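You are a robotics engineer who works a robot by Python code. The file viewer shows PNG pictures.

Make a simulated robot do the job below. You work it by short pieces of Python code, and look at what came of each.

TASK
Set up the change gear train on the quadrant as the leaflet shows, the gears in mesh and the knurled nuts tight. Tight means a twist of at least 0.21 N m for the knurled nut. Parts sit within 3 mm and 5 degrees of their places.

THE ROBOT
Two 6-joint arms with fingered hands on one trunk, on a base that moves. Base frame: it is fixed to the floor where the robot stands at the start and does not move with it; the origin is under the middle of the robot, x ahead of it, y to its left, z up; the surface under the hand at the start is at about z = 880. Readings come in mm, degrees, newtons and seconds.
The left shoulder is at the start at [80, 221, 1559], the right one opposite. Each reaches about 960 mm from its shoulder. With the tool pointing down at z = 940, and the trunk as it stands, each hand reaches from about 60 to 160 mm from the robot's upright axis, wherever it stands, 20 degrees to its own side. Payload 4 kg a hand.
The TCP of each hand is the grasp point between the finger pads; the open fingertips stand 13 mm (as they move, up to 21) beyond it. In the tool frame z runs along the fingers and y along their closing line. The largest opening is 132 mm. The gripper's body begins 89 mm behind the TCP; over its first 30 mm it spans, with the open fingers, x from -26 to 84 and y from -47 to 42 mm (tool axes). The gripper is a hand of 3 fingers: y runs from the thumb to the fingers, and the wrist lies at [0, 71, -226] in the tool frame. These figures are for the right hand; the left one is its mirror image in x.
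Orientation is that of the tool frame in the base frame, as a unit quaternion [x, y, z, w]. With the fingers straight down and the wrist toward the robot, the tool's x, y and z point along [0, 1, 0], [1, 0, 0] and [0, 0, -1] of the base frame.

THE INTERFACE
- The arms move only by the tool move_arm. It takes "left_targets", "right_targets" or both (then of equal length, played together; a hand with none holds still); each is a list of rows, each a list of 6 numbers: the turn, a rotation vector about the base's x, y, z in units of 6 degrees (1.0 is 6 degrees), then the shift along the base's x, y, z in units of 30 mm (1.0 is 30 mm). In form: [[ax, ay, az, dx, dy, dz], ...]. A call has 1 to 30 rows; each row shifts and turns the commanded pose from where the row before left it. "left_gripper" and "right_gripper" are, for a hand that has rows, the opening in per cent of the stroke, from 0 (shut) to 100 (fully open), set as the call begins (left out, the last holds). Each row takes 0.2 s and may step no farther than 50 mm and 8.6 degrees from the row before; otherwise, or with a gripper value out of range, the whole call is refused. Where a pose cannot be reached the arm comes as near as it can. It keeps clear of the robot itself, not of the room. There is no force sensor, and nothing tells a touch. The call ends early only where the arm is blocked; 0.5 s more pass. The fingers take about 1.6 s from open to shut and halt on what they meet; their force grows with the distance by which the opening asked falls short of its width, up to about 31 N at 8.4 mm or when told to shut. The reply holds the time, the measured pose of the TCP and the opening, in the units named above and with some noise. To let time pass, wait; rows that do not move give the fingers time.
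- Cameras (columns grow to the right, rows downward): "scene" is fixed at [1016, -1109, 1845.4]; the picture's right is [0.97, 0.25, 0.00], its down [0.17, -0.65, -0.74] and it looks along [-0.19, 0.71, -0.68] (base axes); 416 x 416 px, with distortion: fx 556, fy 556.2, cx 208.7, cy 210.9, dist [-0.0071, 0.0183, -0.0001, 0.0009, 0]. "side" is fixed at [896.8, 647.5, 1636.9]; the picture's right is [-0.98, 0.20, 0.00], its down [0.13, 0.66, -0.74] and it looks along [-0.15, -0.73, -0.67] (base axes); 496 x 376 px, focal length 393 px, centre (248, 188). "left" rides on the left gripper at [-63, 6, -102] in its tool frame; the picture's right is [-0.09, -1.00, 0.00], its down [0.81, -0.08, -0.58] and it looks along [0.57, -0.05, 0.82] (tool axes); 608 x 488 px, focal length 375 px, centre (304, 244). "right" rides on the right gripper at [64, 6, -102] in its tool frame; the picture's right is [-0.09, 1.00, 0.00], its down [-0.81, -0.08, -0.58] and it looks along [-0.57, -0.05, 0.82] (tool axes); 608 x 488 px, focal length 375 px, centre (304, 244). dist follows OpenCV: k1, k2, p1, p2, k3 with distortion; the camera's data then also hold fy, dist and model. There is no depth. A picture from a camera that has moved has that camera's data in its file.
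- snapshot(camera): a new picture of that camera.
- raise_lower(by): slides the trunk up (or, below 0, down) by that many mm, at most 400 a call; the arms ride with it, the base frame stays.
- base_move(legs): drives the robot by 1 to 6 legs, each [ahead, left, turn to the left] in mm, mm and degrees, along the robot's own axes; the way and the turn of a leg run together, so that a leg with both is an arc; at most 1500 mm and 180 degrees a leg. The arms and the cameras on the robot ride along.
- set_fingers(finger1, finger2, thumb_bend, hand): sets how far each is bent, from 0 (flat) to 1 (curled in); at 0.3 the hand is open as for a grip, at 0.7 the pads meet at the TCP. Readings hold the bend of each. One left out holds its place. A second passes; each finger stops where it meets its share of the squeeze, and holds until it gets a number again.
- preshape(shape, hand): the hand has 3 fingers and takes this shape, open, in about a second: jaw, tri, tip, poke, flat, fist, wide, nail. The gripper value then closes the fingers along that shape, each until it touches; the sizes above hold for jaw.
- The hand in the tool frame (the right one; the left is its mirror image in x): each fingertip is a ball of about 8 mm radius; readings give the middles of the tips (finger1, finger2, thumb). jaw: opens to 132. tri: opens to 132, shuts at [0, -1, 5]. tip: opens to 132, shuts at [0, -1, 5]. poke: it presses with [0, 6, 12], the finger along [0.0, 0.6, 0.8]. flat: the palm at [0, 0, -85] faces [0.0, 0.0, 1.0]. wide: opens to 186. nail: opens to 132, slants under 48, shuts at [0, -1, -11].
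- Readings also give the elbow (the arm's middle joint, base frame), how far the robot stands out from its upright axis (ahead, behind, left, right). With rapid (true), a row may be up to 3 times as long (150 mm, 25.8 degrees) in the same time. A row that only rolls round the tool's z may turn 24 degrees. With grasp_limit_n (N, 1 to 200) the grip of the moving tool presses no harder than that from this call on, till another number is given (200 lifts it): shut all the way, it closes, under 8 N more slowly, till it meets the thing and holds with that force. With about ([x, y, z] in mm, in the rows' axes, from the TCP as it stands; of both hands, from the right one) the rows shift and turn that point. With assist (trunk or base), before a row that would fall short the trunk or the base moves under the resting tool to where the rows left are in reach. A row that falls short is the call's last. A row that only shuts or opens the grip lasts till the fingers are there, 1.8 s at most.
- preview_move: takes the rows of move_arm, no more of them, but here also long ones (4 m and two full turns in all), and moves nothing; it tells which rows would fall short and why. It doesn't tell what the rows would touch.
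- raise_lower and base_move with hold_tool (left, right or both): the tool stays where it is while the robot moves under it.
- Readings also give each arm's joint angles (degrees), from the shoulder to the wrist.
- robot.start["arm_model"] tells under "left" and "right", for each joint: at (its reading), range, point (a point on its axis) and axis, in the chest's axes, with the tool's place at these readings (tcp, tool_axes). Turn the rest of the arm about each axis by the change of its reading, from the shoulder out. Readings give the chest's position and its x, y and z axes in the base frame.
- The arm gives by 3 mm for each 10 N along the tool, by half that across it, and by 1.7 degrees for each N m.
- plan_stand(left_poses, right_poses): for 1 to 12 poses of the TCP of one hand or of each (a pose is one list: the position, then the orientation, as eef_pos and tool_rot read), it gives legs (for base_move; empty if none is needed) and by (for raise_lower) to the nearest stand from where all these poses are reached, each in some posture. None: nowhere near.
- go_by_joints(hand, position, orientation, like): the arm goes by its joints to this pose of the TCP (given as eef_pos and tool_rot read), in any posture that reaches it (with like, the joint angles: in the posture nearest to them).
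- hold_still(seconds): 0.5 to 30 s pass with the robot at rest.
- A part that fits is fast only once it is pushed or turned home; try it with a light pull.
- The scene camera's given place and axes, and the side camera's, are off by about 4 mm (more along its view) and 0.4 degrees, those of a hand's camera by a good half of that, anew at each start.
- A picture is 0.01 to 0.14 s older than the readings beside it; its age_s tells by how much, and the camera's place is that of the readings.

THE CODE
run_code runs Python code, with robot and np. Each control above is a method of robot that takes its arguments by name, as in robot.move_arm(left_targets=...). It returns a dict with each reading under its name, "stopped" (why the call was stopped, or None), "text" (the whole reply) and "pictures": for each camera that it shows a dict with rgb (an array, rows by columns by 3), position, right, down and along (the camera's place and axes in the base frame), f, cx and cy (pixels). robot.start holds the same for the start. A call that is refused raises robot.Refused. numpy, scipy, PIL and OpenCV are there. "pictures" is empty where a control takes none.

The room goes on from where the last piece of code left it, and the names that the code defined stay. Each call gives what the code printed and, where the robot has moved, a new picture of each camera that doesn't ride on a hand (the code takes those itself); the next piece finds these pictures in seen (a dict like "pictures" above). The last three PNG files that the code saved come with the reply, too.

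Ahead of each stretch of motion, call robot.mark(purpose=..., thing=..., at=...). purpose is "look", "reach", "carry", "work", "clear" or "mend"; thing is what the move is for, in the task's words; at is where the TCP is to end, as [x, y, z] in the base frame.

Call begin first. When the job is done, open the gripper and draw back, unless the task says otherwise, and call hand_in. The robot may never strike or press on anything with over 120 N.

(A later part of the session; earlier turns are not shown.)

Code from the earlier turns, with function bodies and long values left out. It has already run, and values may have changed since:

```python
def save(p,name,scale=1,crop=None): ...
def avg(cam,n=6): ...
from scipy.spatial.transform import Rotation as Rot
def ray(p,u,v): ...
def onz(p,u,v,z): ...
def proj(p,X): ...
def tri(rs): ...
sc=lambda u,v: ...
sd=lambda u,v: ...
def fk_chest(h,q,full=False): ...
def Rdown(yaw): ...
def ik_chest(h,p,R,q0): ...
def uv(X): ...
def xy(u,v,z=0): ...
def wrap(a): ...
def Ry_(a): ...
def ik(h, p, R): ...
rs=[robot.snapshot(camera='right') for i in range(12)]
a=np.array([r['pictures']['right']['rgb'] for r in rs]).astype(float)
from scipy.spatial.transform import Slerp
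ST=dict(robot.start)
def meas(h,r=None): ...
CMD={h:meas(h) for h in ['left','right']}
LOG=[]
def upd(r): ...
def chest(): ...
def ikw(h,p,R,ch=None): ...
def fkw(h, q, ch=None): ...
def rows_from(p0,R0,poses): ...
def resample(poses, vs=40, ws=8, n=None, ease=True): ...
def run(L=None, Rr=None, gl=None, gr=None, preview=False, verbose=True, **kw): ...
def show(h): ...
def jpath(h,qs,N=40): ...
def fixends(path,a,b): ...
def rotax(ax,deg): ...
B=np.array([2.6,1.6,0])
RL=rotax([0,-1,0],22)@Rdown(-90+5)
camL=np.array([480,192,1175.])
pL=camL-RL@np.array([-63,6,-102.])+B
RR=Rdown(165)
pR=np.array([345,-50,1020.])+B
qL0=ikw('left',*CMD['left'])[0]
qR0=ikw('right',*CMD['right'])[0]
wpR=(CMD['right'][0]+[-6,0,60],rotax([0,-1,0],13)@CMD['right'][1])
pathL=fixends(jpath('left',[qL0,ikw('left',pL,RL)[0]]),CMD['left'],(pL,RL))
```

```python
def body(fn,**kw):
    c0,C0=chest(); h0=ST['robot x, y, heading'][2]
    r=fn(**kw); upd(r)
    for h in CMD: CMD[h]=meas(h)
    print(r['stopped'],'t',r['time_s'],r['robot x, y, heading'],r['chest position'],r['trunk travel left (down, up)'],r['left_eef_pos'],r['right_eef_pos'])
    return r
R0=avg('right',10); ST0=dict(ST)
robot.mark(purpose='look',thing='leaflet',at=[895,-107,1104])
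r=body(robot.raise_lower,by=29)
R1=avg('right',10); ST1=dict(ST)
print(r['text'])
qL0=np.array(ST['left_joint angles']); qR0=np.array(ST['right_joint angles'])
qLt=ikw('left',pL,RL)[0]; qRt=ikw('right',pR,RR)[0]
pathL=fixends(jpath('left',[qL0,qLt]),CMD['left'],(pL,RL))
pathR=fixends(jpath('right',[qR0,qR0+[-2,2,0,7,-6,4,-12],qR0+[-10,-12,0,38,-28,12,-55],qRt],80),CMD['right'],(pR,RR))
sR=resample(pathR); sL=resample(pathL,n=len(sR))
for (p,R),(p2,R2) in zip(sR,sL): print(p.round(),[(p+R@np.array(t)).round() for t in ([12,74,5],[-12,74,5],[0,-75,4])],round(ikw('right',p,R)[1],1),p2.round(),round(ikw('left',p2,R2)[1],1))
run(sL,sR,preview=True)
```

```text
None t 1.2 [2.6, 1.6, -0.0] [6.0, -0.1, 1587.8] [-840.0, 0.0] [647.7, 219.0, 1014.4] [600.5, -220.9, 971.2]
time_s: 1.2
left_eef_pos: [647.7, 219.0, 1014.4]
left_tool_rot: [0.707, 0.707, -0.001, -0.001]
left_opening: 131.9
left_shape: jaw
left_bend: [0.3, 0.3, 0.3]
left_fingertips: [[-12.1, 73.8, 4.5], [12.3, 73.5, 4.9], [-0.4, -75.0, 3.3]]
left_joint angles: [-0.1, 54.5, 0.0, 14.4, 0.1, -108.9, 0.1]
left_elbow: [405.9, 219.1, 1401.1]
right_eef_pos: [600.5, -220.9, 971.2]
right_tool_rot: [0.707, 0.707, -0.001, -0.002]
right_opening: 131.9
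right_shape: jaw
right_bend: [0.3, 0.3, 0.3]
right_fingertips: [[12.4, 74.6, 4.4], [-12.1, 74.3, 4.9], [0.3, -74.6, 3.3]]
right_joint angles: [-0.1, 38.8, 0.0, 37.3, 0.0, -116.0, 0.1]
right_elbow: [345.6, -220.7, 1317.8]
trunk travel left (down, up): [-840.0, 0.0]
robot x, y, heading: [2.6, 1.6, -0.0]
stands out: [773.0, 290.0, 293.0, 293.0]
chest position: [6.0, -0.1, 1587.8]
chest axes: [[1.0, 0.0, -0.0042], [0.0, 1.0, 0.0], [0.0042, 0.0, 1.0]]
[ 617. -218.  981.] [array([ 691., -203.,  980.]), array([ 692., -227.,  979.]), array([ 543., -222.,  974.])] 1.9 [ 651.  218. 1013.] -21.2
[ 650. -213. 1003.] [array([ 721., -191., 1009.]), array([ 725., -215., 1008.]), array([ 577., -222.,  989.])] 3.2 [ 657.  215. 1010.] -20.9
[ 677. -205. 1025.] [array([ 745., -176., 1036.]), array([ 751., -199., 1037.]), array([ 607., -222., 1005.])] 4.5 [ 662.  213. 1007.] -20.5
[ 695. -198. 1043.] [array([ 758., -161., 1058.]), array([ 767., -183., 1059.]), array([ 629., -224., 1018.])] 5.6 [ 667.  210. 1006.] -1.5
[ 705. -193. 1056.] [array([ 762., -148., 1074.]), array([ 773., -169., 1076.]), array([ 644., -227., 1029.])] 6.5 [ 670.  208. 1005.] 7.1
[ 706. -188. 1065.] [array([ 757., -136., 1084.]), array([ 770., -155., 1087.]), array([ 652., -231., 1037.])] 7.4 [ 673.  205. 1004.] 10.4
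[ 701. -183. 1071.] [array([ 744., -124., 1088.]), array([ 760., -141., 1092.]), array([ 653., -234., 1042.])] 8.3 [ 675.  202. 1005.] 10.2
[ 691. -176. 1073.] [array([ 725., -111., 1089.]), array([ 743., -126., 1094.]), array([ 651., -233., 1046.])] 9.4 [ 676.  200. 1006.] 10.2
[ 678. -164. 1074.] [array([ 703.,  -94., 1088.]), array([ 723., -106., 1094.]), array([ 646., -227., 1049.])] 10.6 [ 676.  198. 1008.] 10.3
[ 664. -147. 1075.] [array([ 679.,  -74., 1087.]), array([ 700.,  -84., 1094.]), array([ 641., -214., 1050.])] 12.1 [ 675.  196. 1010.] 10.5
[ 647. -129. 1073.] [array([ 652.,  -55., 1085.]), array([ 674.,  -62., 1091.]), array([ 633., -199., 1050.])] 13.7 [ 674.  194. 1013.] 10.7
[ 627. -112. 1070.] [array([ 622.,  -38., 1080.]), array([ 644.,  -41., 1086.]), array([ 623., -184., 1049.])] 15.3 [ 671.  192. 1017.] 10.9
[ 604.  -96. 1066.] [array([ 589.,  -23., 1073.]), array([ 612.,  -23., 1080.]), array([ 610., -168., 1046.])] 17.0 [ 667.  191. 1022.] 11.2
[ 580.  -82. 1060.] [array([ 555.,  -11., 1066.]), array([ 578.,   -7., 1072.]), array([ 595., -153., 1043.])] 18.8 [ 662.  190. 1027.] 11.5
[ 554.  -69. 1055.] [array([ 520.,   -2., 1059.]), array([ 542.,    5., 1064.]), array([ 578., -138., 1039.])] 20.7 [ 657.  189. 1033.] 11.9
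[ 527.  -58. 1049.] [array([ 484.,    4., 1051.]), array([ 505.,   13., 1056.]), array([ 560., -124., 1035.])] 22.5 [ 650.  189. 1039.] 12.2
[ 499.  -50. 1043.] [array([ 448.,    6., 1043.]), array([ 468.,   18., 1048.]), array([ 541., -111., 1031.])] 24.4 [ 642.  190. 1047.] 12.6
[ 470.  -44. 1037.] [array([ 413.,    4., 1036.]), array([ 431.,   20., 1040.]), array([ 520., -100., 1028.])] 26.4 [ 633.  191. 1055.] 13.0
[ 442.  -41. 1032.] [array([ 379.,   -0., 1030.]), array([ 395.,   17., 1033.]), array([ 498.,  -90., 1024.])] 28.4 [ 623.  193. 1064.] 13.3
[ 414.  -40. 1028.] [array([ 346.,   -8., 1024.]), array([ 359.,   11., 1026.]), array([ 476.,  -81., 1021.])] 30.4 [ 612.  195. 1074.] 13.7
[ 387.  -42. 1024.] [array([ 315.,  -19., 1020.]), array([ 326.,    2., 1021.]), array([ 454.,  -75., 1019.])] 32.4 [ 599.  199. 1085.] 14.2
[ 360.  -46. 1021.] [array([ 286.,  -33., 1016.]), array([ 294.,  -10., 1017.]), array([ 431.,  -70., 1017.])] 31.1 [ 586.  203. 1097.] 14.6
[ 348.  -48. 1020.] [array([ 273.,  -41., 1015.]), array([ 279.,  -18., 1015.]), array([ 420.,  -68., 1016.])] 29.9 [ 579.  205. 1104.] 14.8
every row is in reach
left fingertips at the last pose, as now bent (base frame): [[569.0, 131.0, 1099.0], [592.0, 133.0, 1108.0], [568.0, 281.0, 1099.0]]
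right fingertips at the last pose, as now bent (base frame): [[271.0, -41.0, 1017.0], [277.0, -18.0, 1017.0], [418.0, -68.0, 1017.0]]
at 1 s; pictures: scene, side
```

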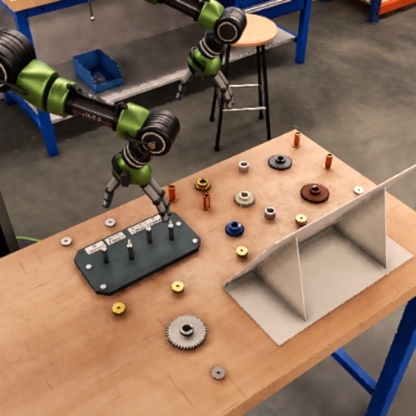

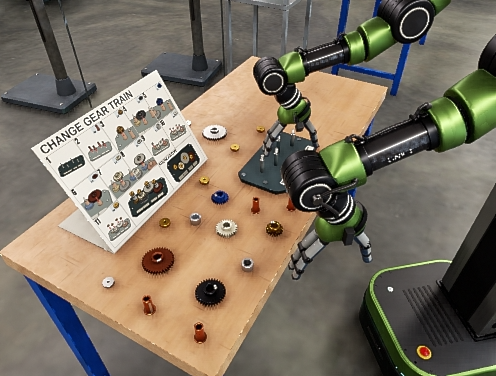

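```python
robot.mark(purpose='look',thing='leaflet',at=[895,-107,1104])
run(sL,sR)
print(ST['left_joint angles'],ST['right_joint angles'],ST['stands out'])
RA=avg('right',8); LA=avg('left',8); STA=dict(ST)
D=xy(290,180)[:2]-np.array(ST['robot x, y, heading'][:2]); th=np.radians(-40)
leg=(rotax([0,0,1],20)[:2,:2]@D)*(th/2)/np.sin(th/2); print(D,leg)
r=body(robot.base_move,legs=[[float(leg[0]),float(leg[1]),-40.0]])
print(uv(np.array(r['robot x, y, heading'])))
RB=avg('right',8); LB=avg('left',8); STB=dict(ST)
save(LB['rgb'][::-1,::-1],'l.png',2.5); save(RB,'r.png',2); save(LA,'la.png',2)
```

```text
t=7.2 left pos [ 571.6  204.7 1105.5] err [-6.92 -0.37  1.76] roterr [-0.21  0.29 -0.02] open 131.9
t=7.2 right pos [ 343.7  -45.8 1022.7] err [-3.9  2.6  2.7] roterr [ 0.18  0.14 -0.11] open 131.9
[-11.7, 8.2, 0.0, 104.4, -43.2, -101.1, -78.5] [-44.5, -16.3, 0.0, 118.0, -34.0, -80.5, -121.0] [602.0, 290.0, 306.0, 345.0]
[321.7  104.85] [271.92 212.85]
None t 10.5 [308.9, 99.3, -41.3] [313.3, 98.3, 1586.6] [-840.0, 0.0] [877.1, -124.5, 1106.8] [540.0, -163.1, 1022.6]
[274.63 172.8 ]
at 10 s; pictures: scene, side, l.png, r.png, la.png
```

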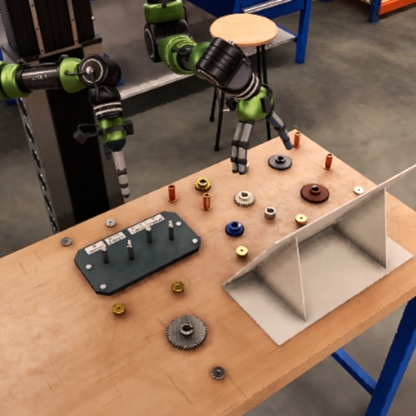

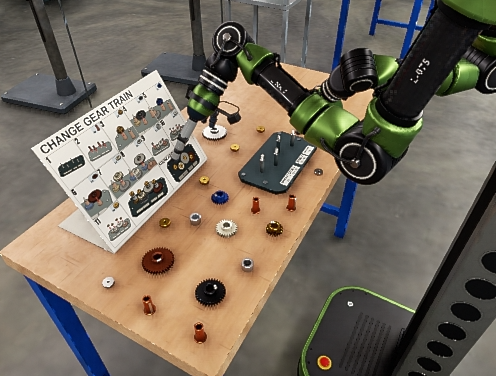

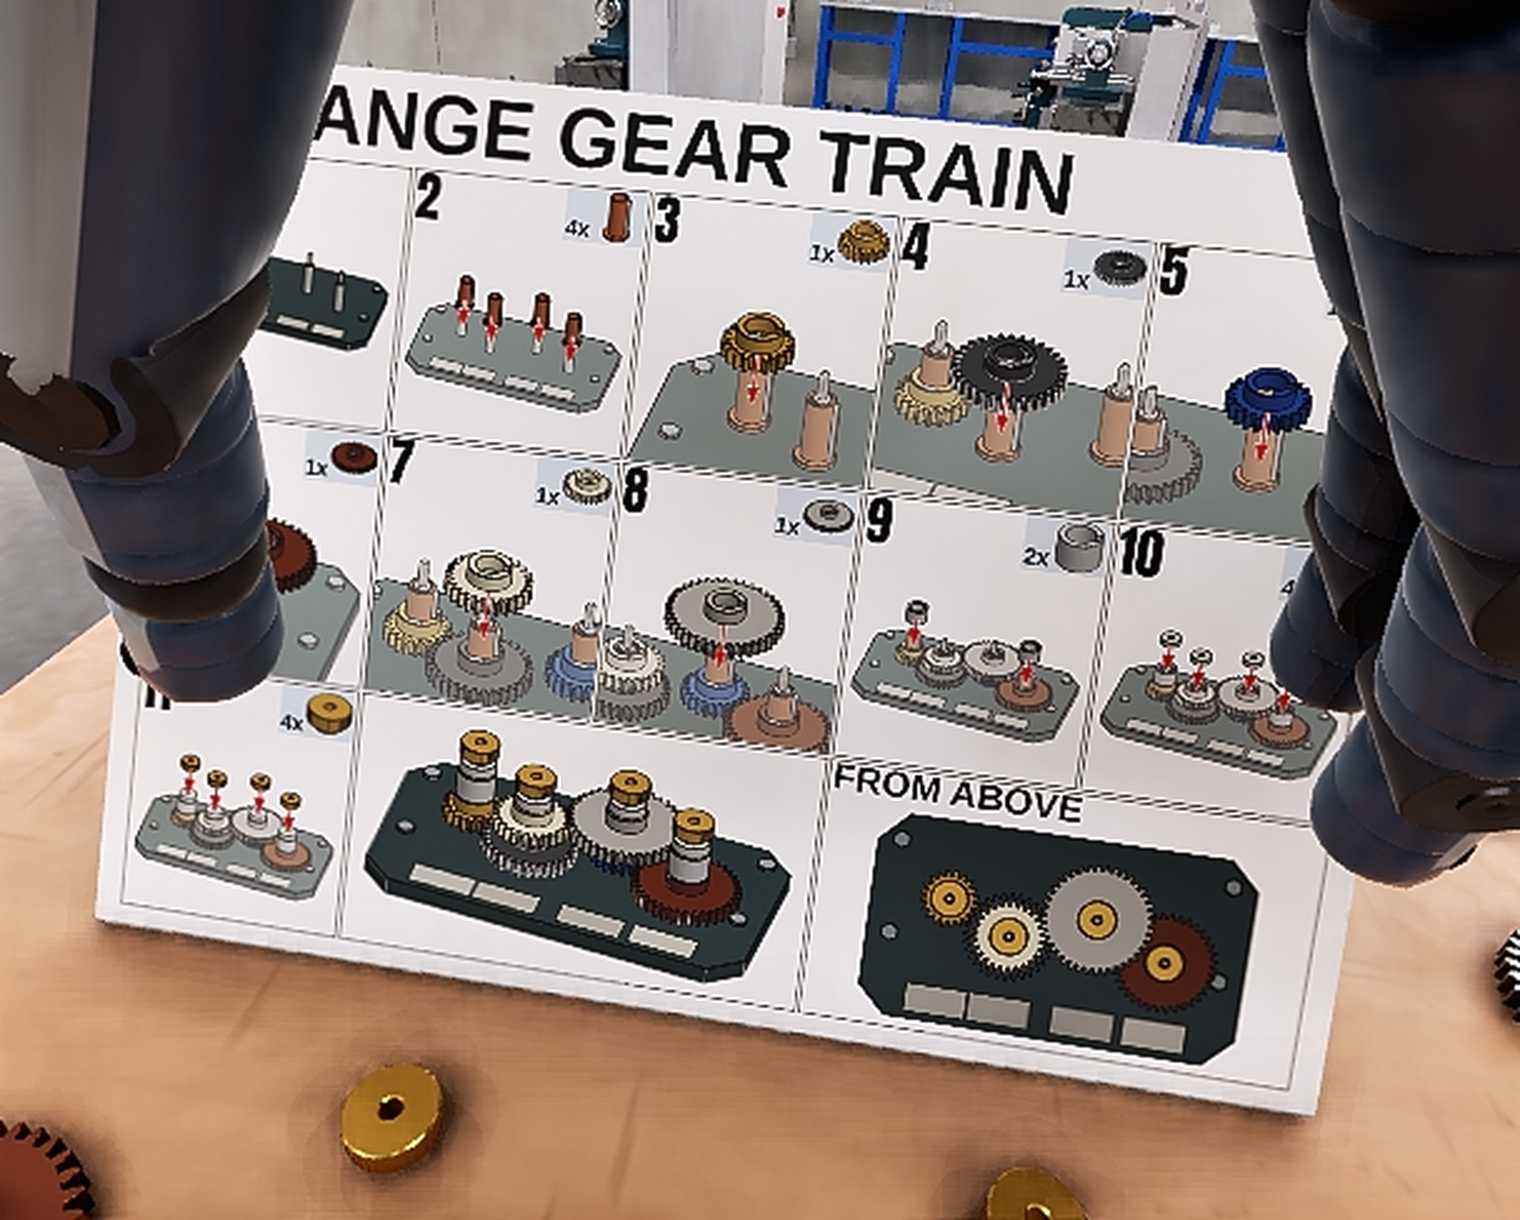

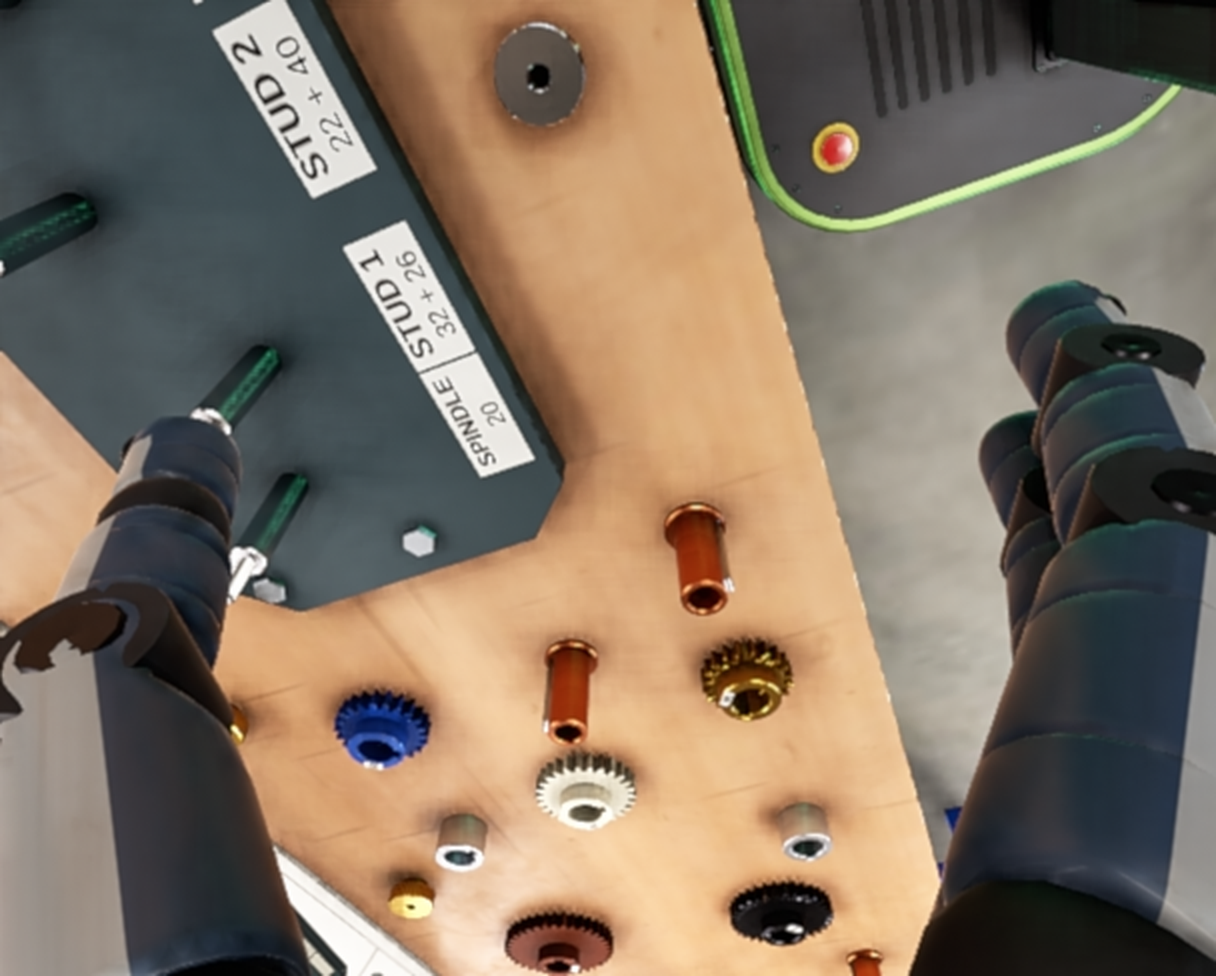

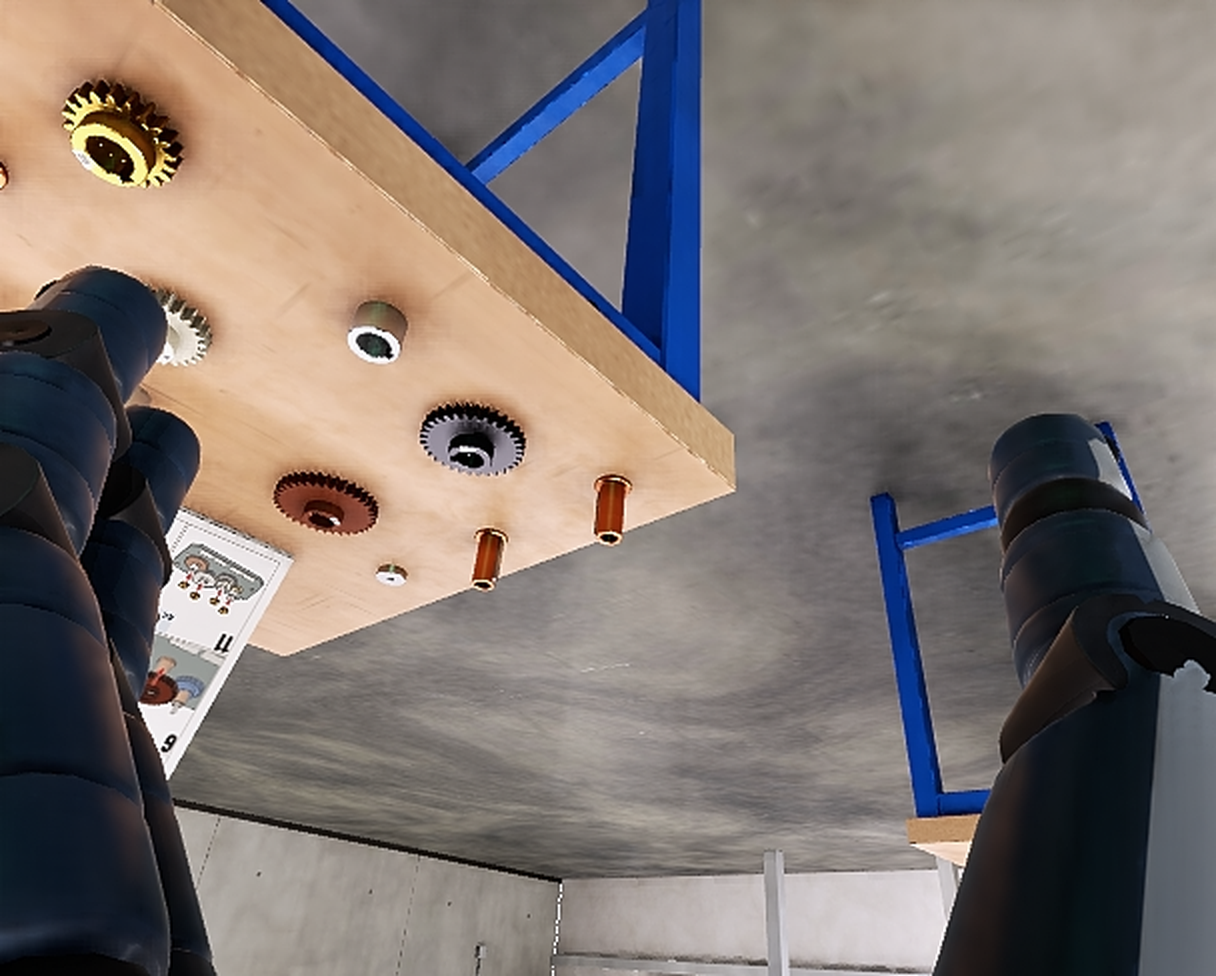

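```python
im=LB['rgb'][::-1,::-1]
save(im,'a.png',5,(130,270,520,430)); save(im,'b.png',5,(150,60,540,300)); save(RB,'c.png',6,(150,230,440,488))
```

```text
at 10 s; pictures: a.png, b.png, c.png
```

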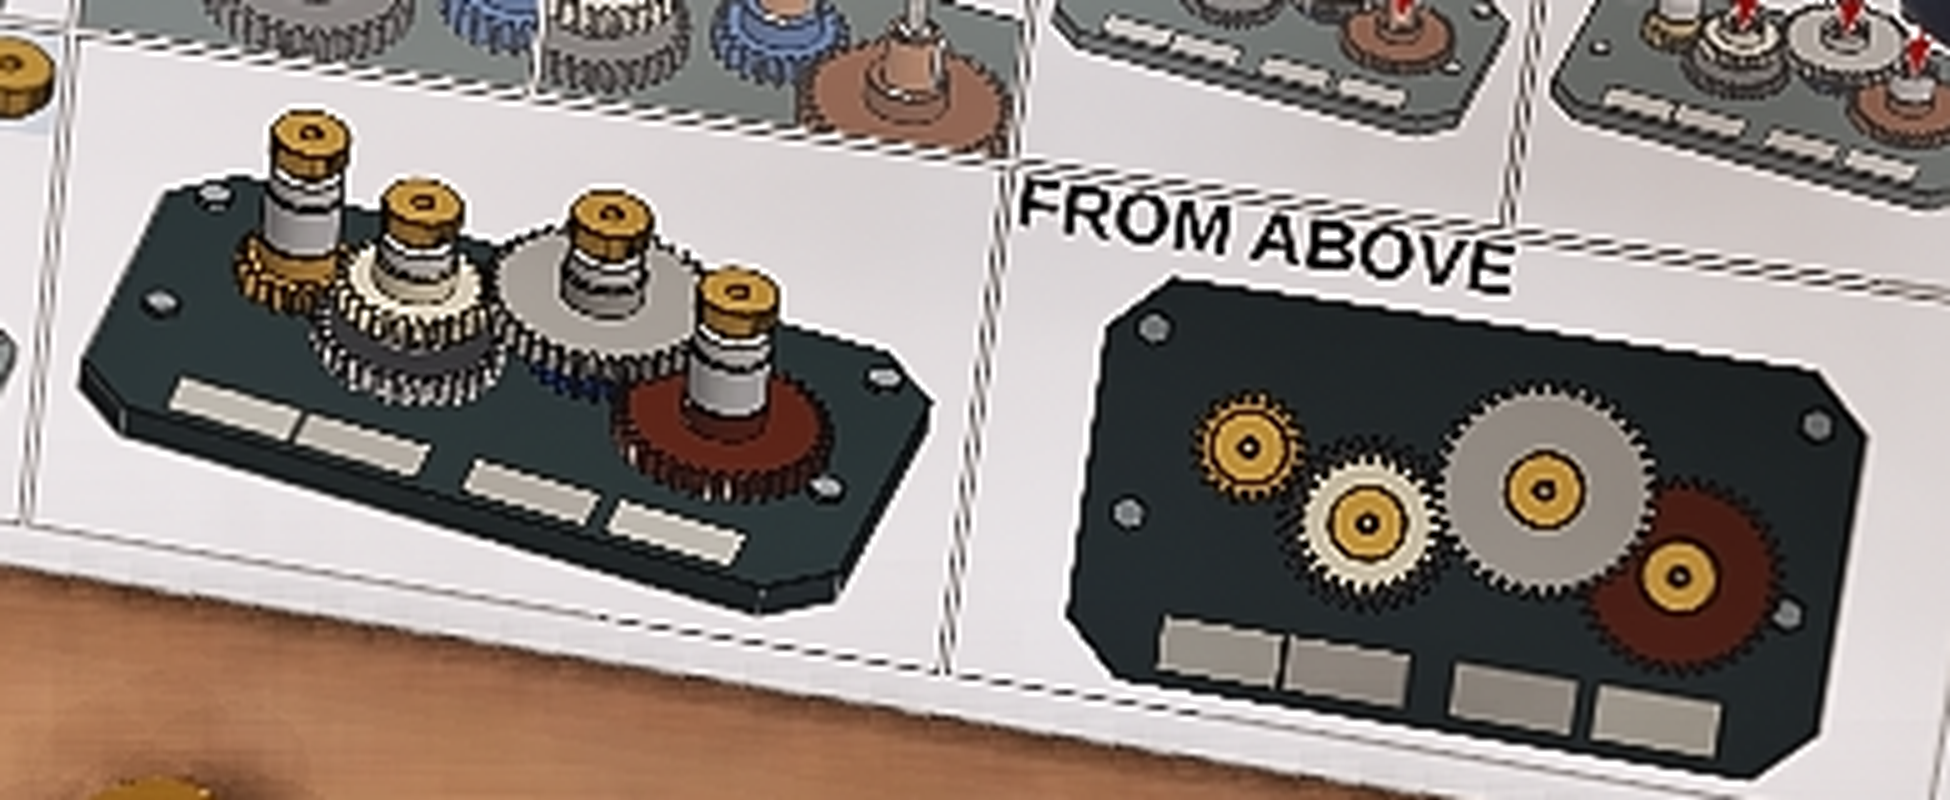

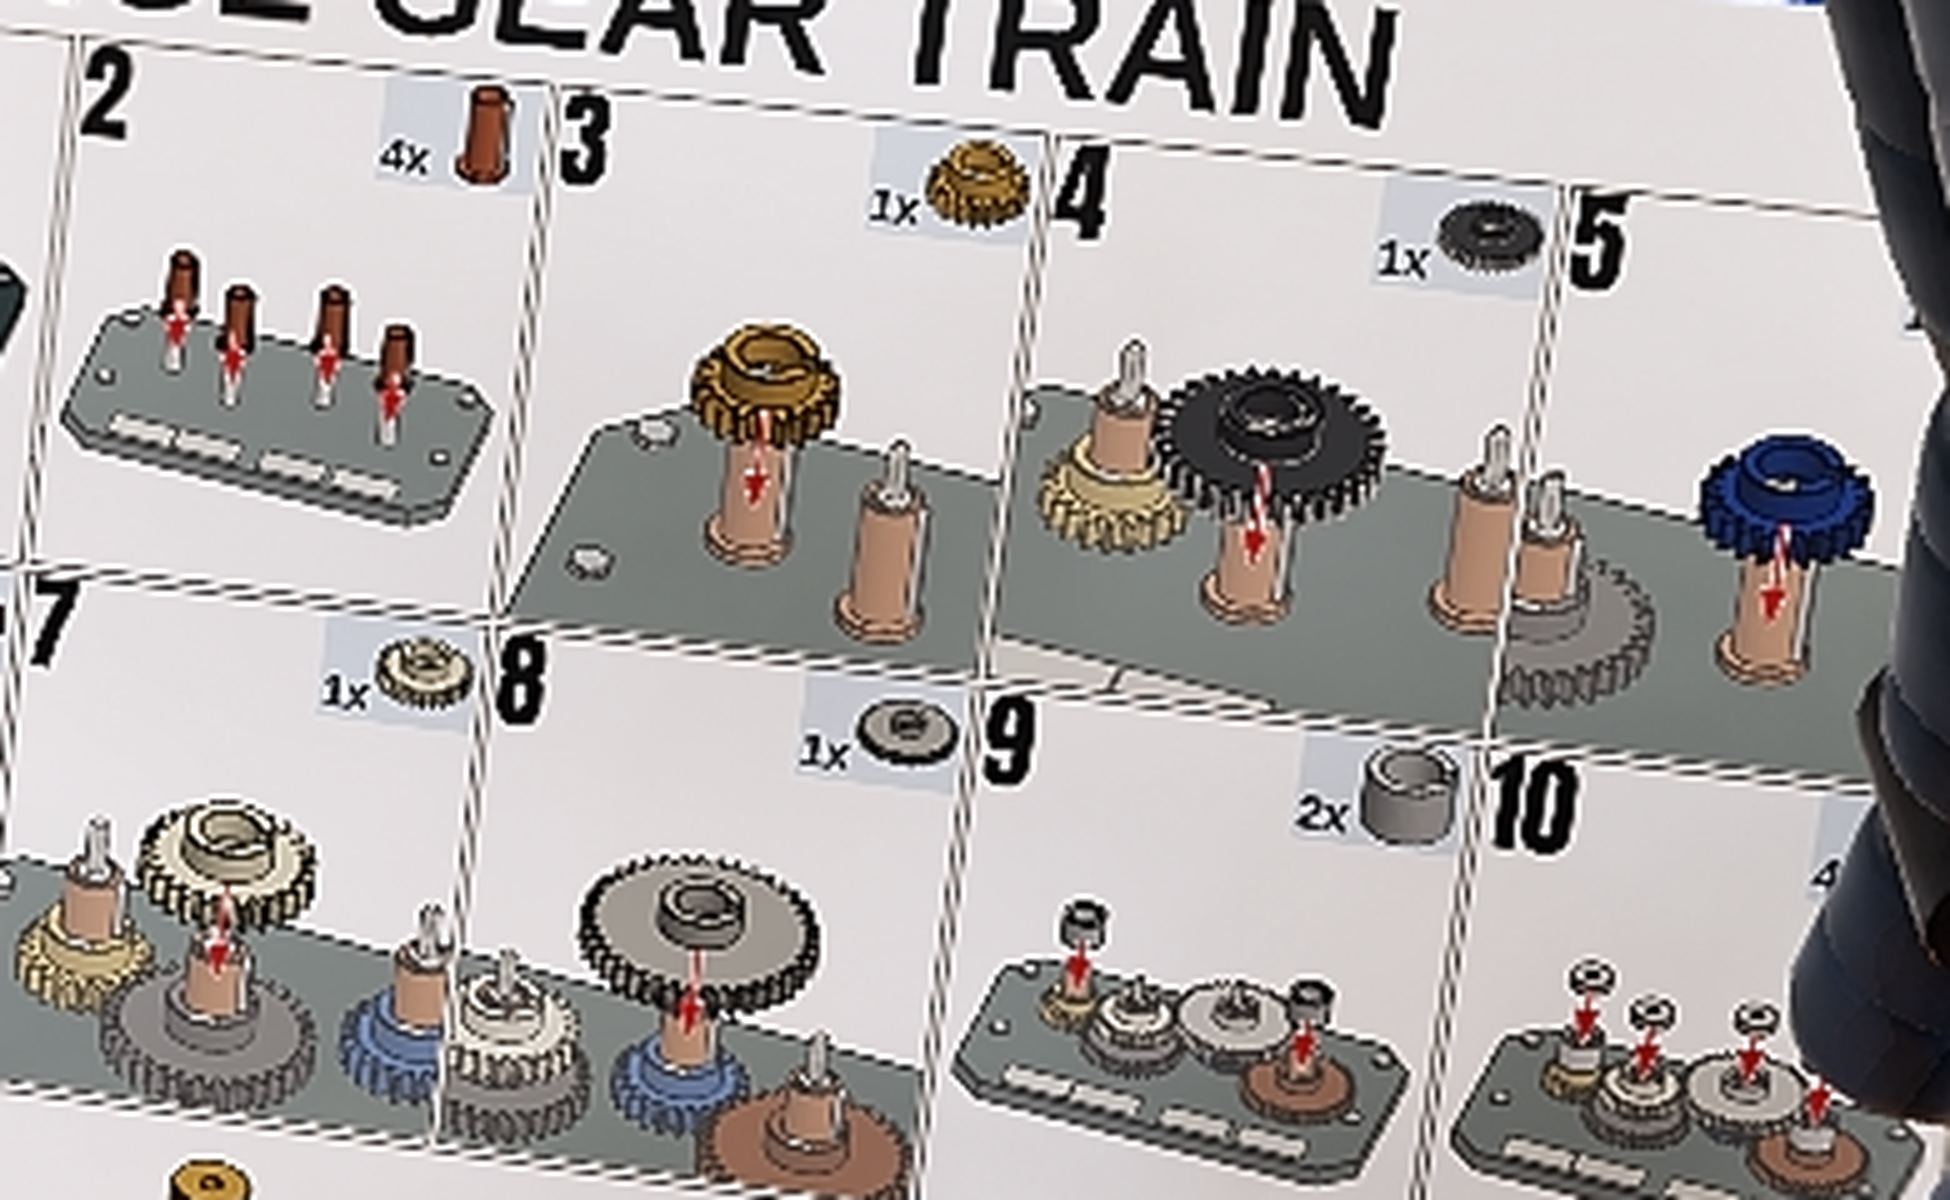

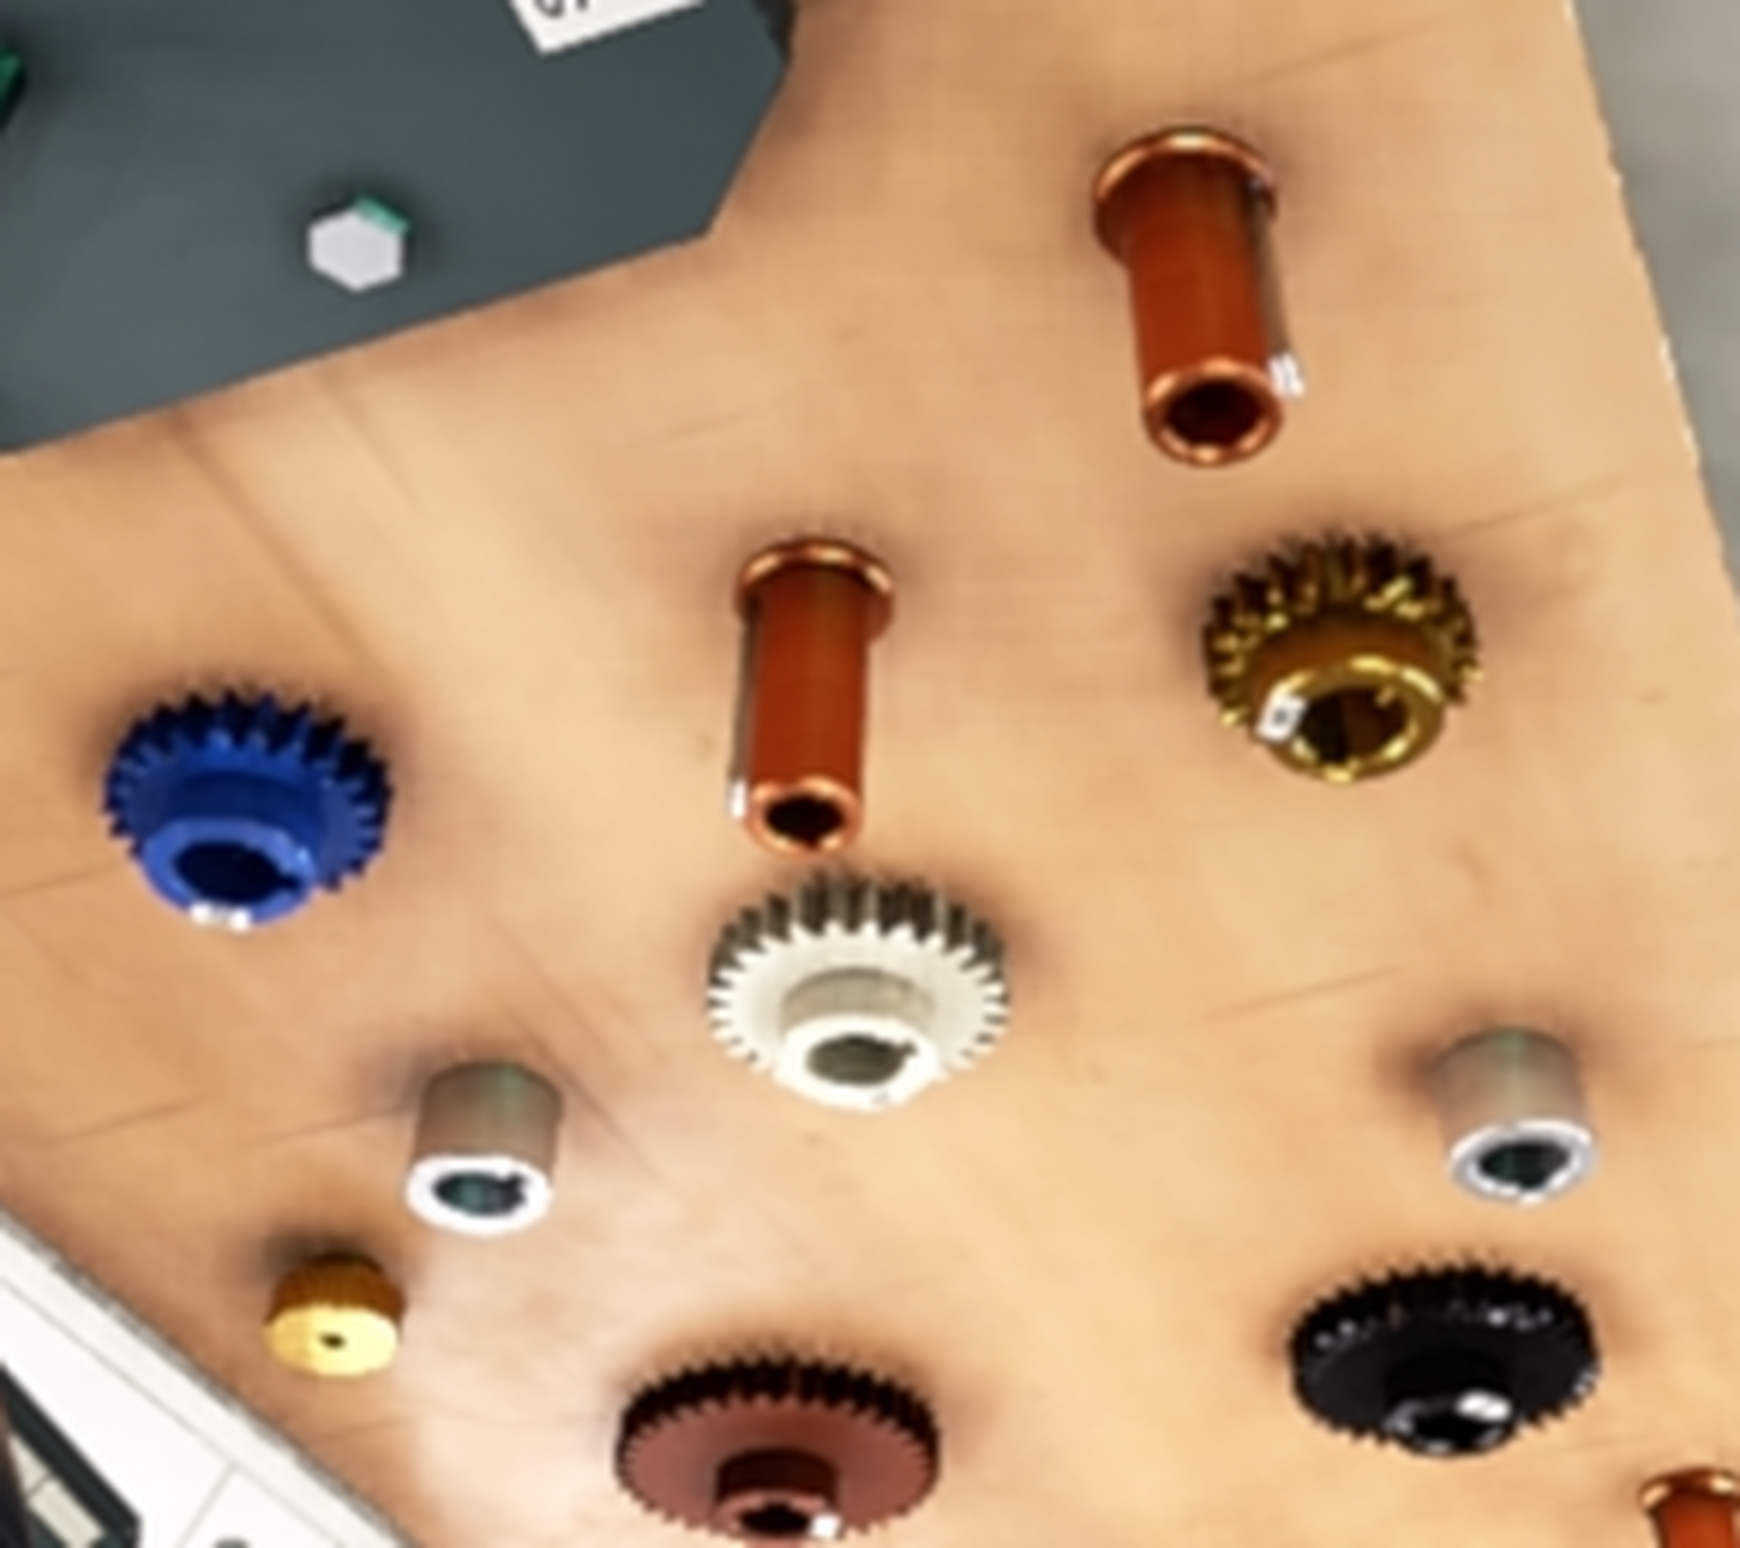

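```python
S1=avg('scene',10); D1=avg('side',10)
save(R1,'a.png',3); save(D1,'b.png',10,(225,110,345,230)); save(RB,'c.png',4,(0,0,400,330))
```

```text
at 10 s; pictures: a.png, b.png, c.png
```

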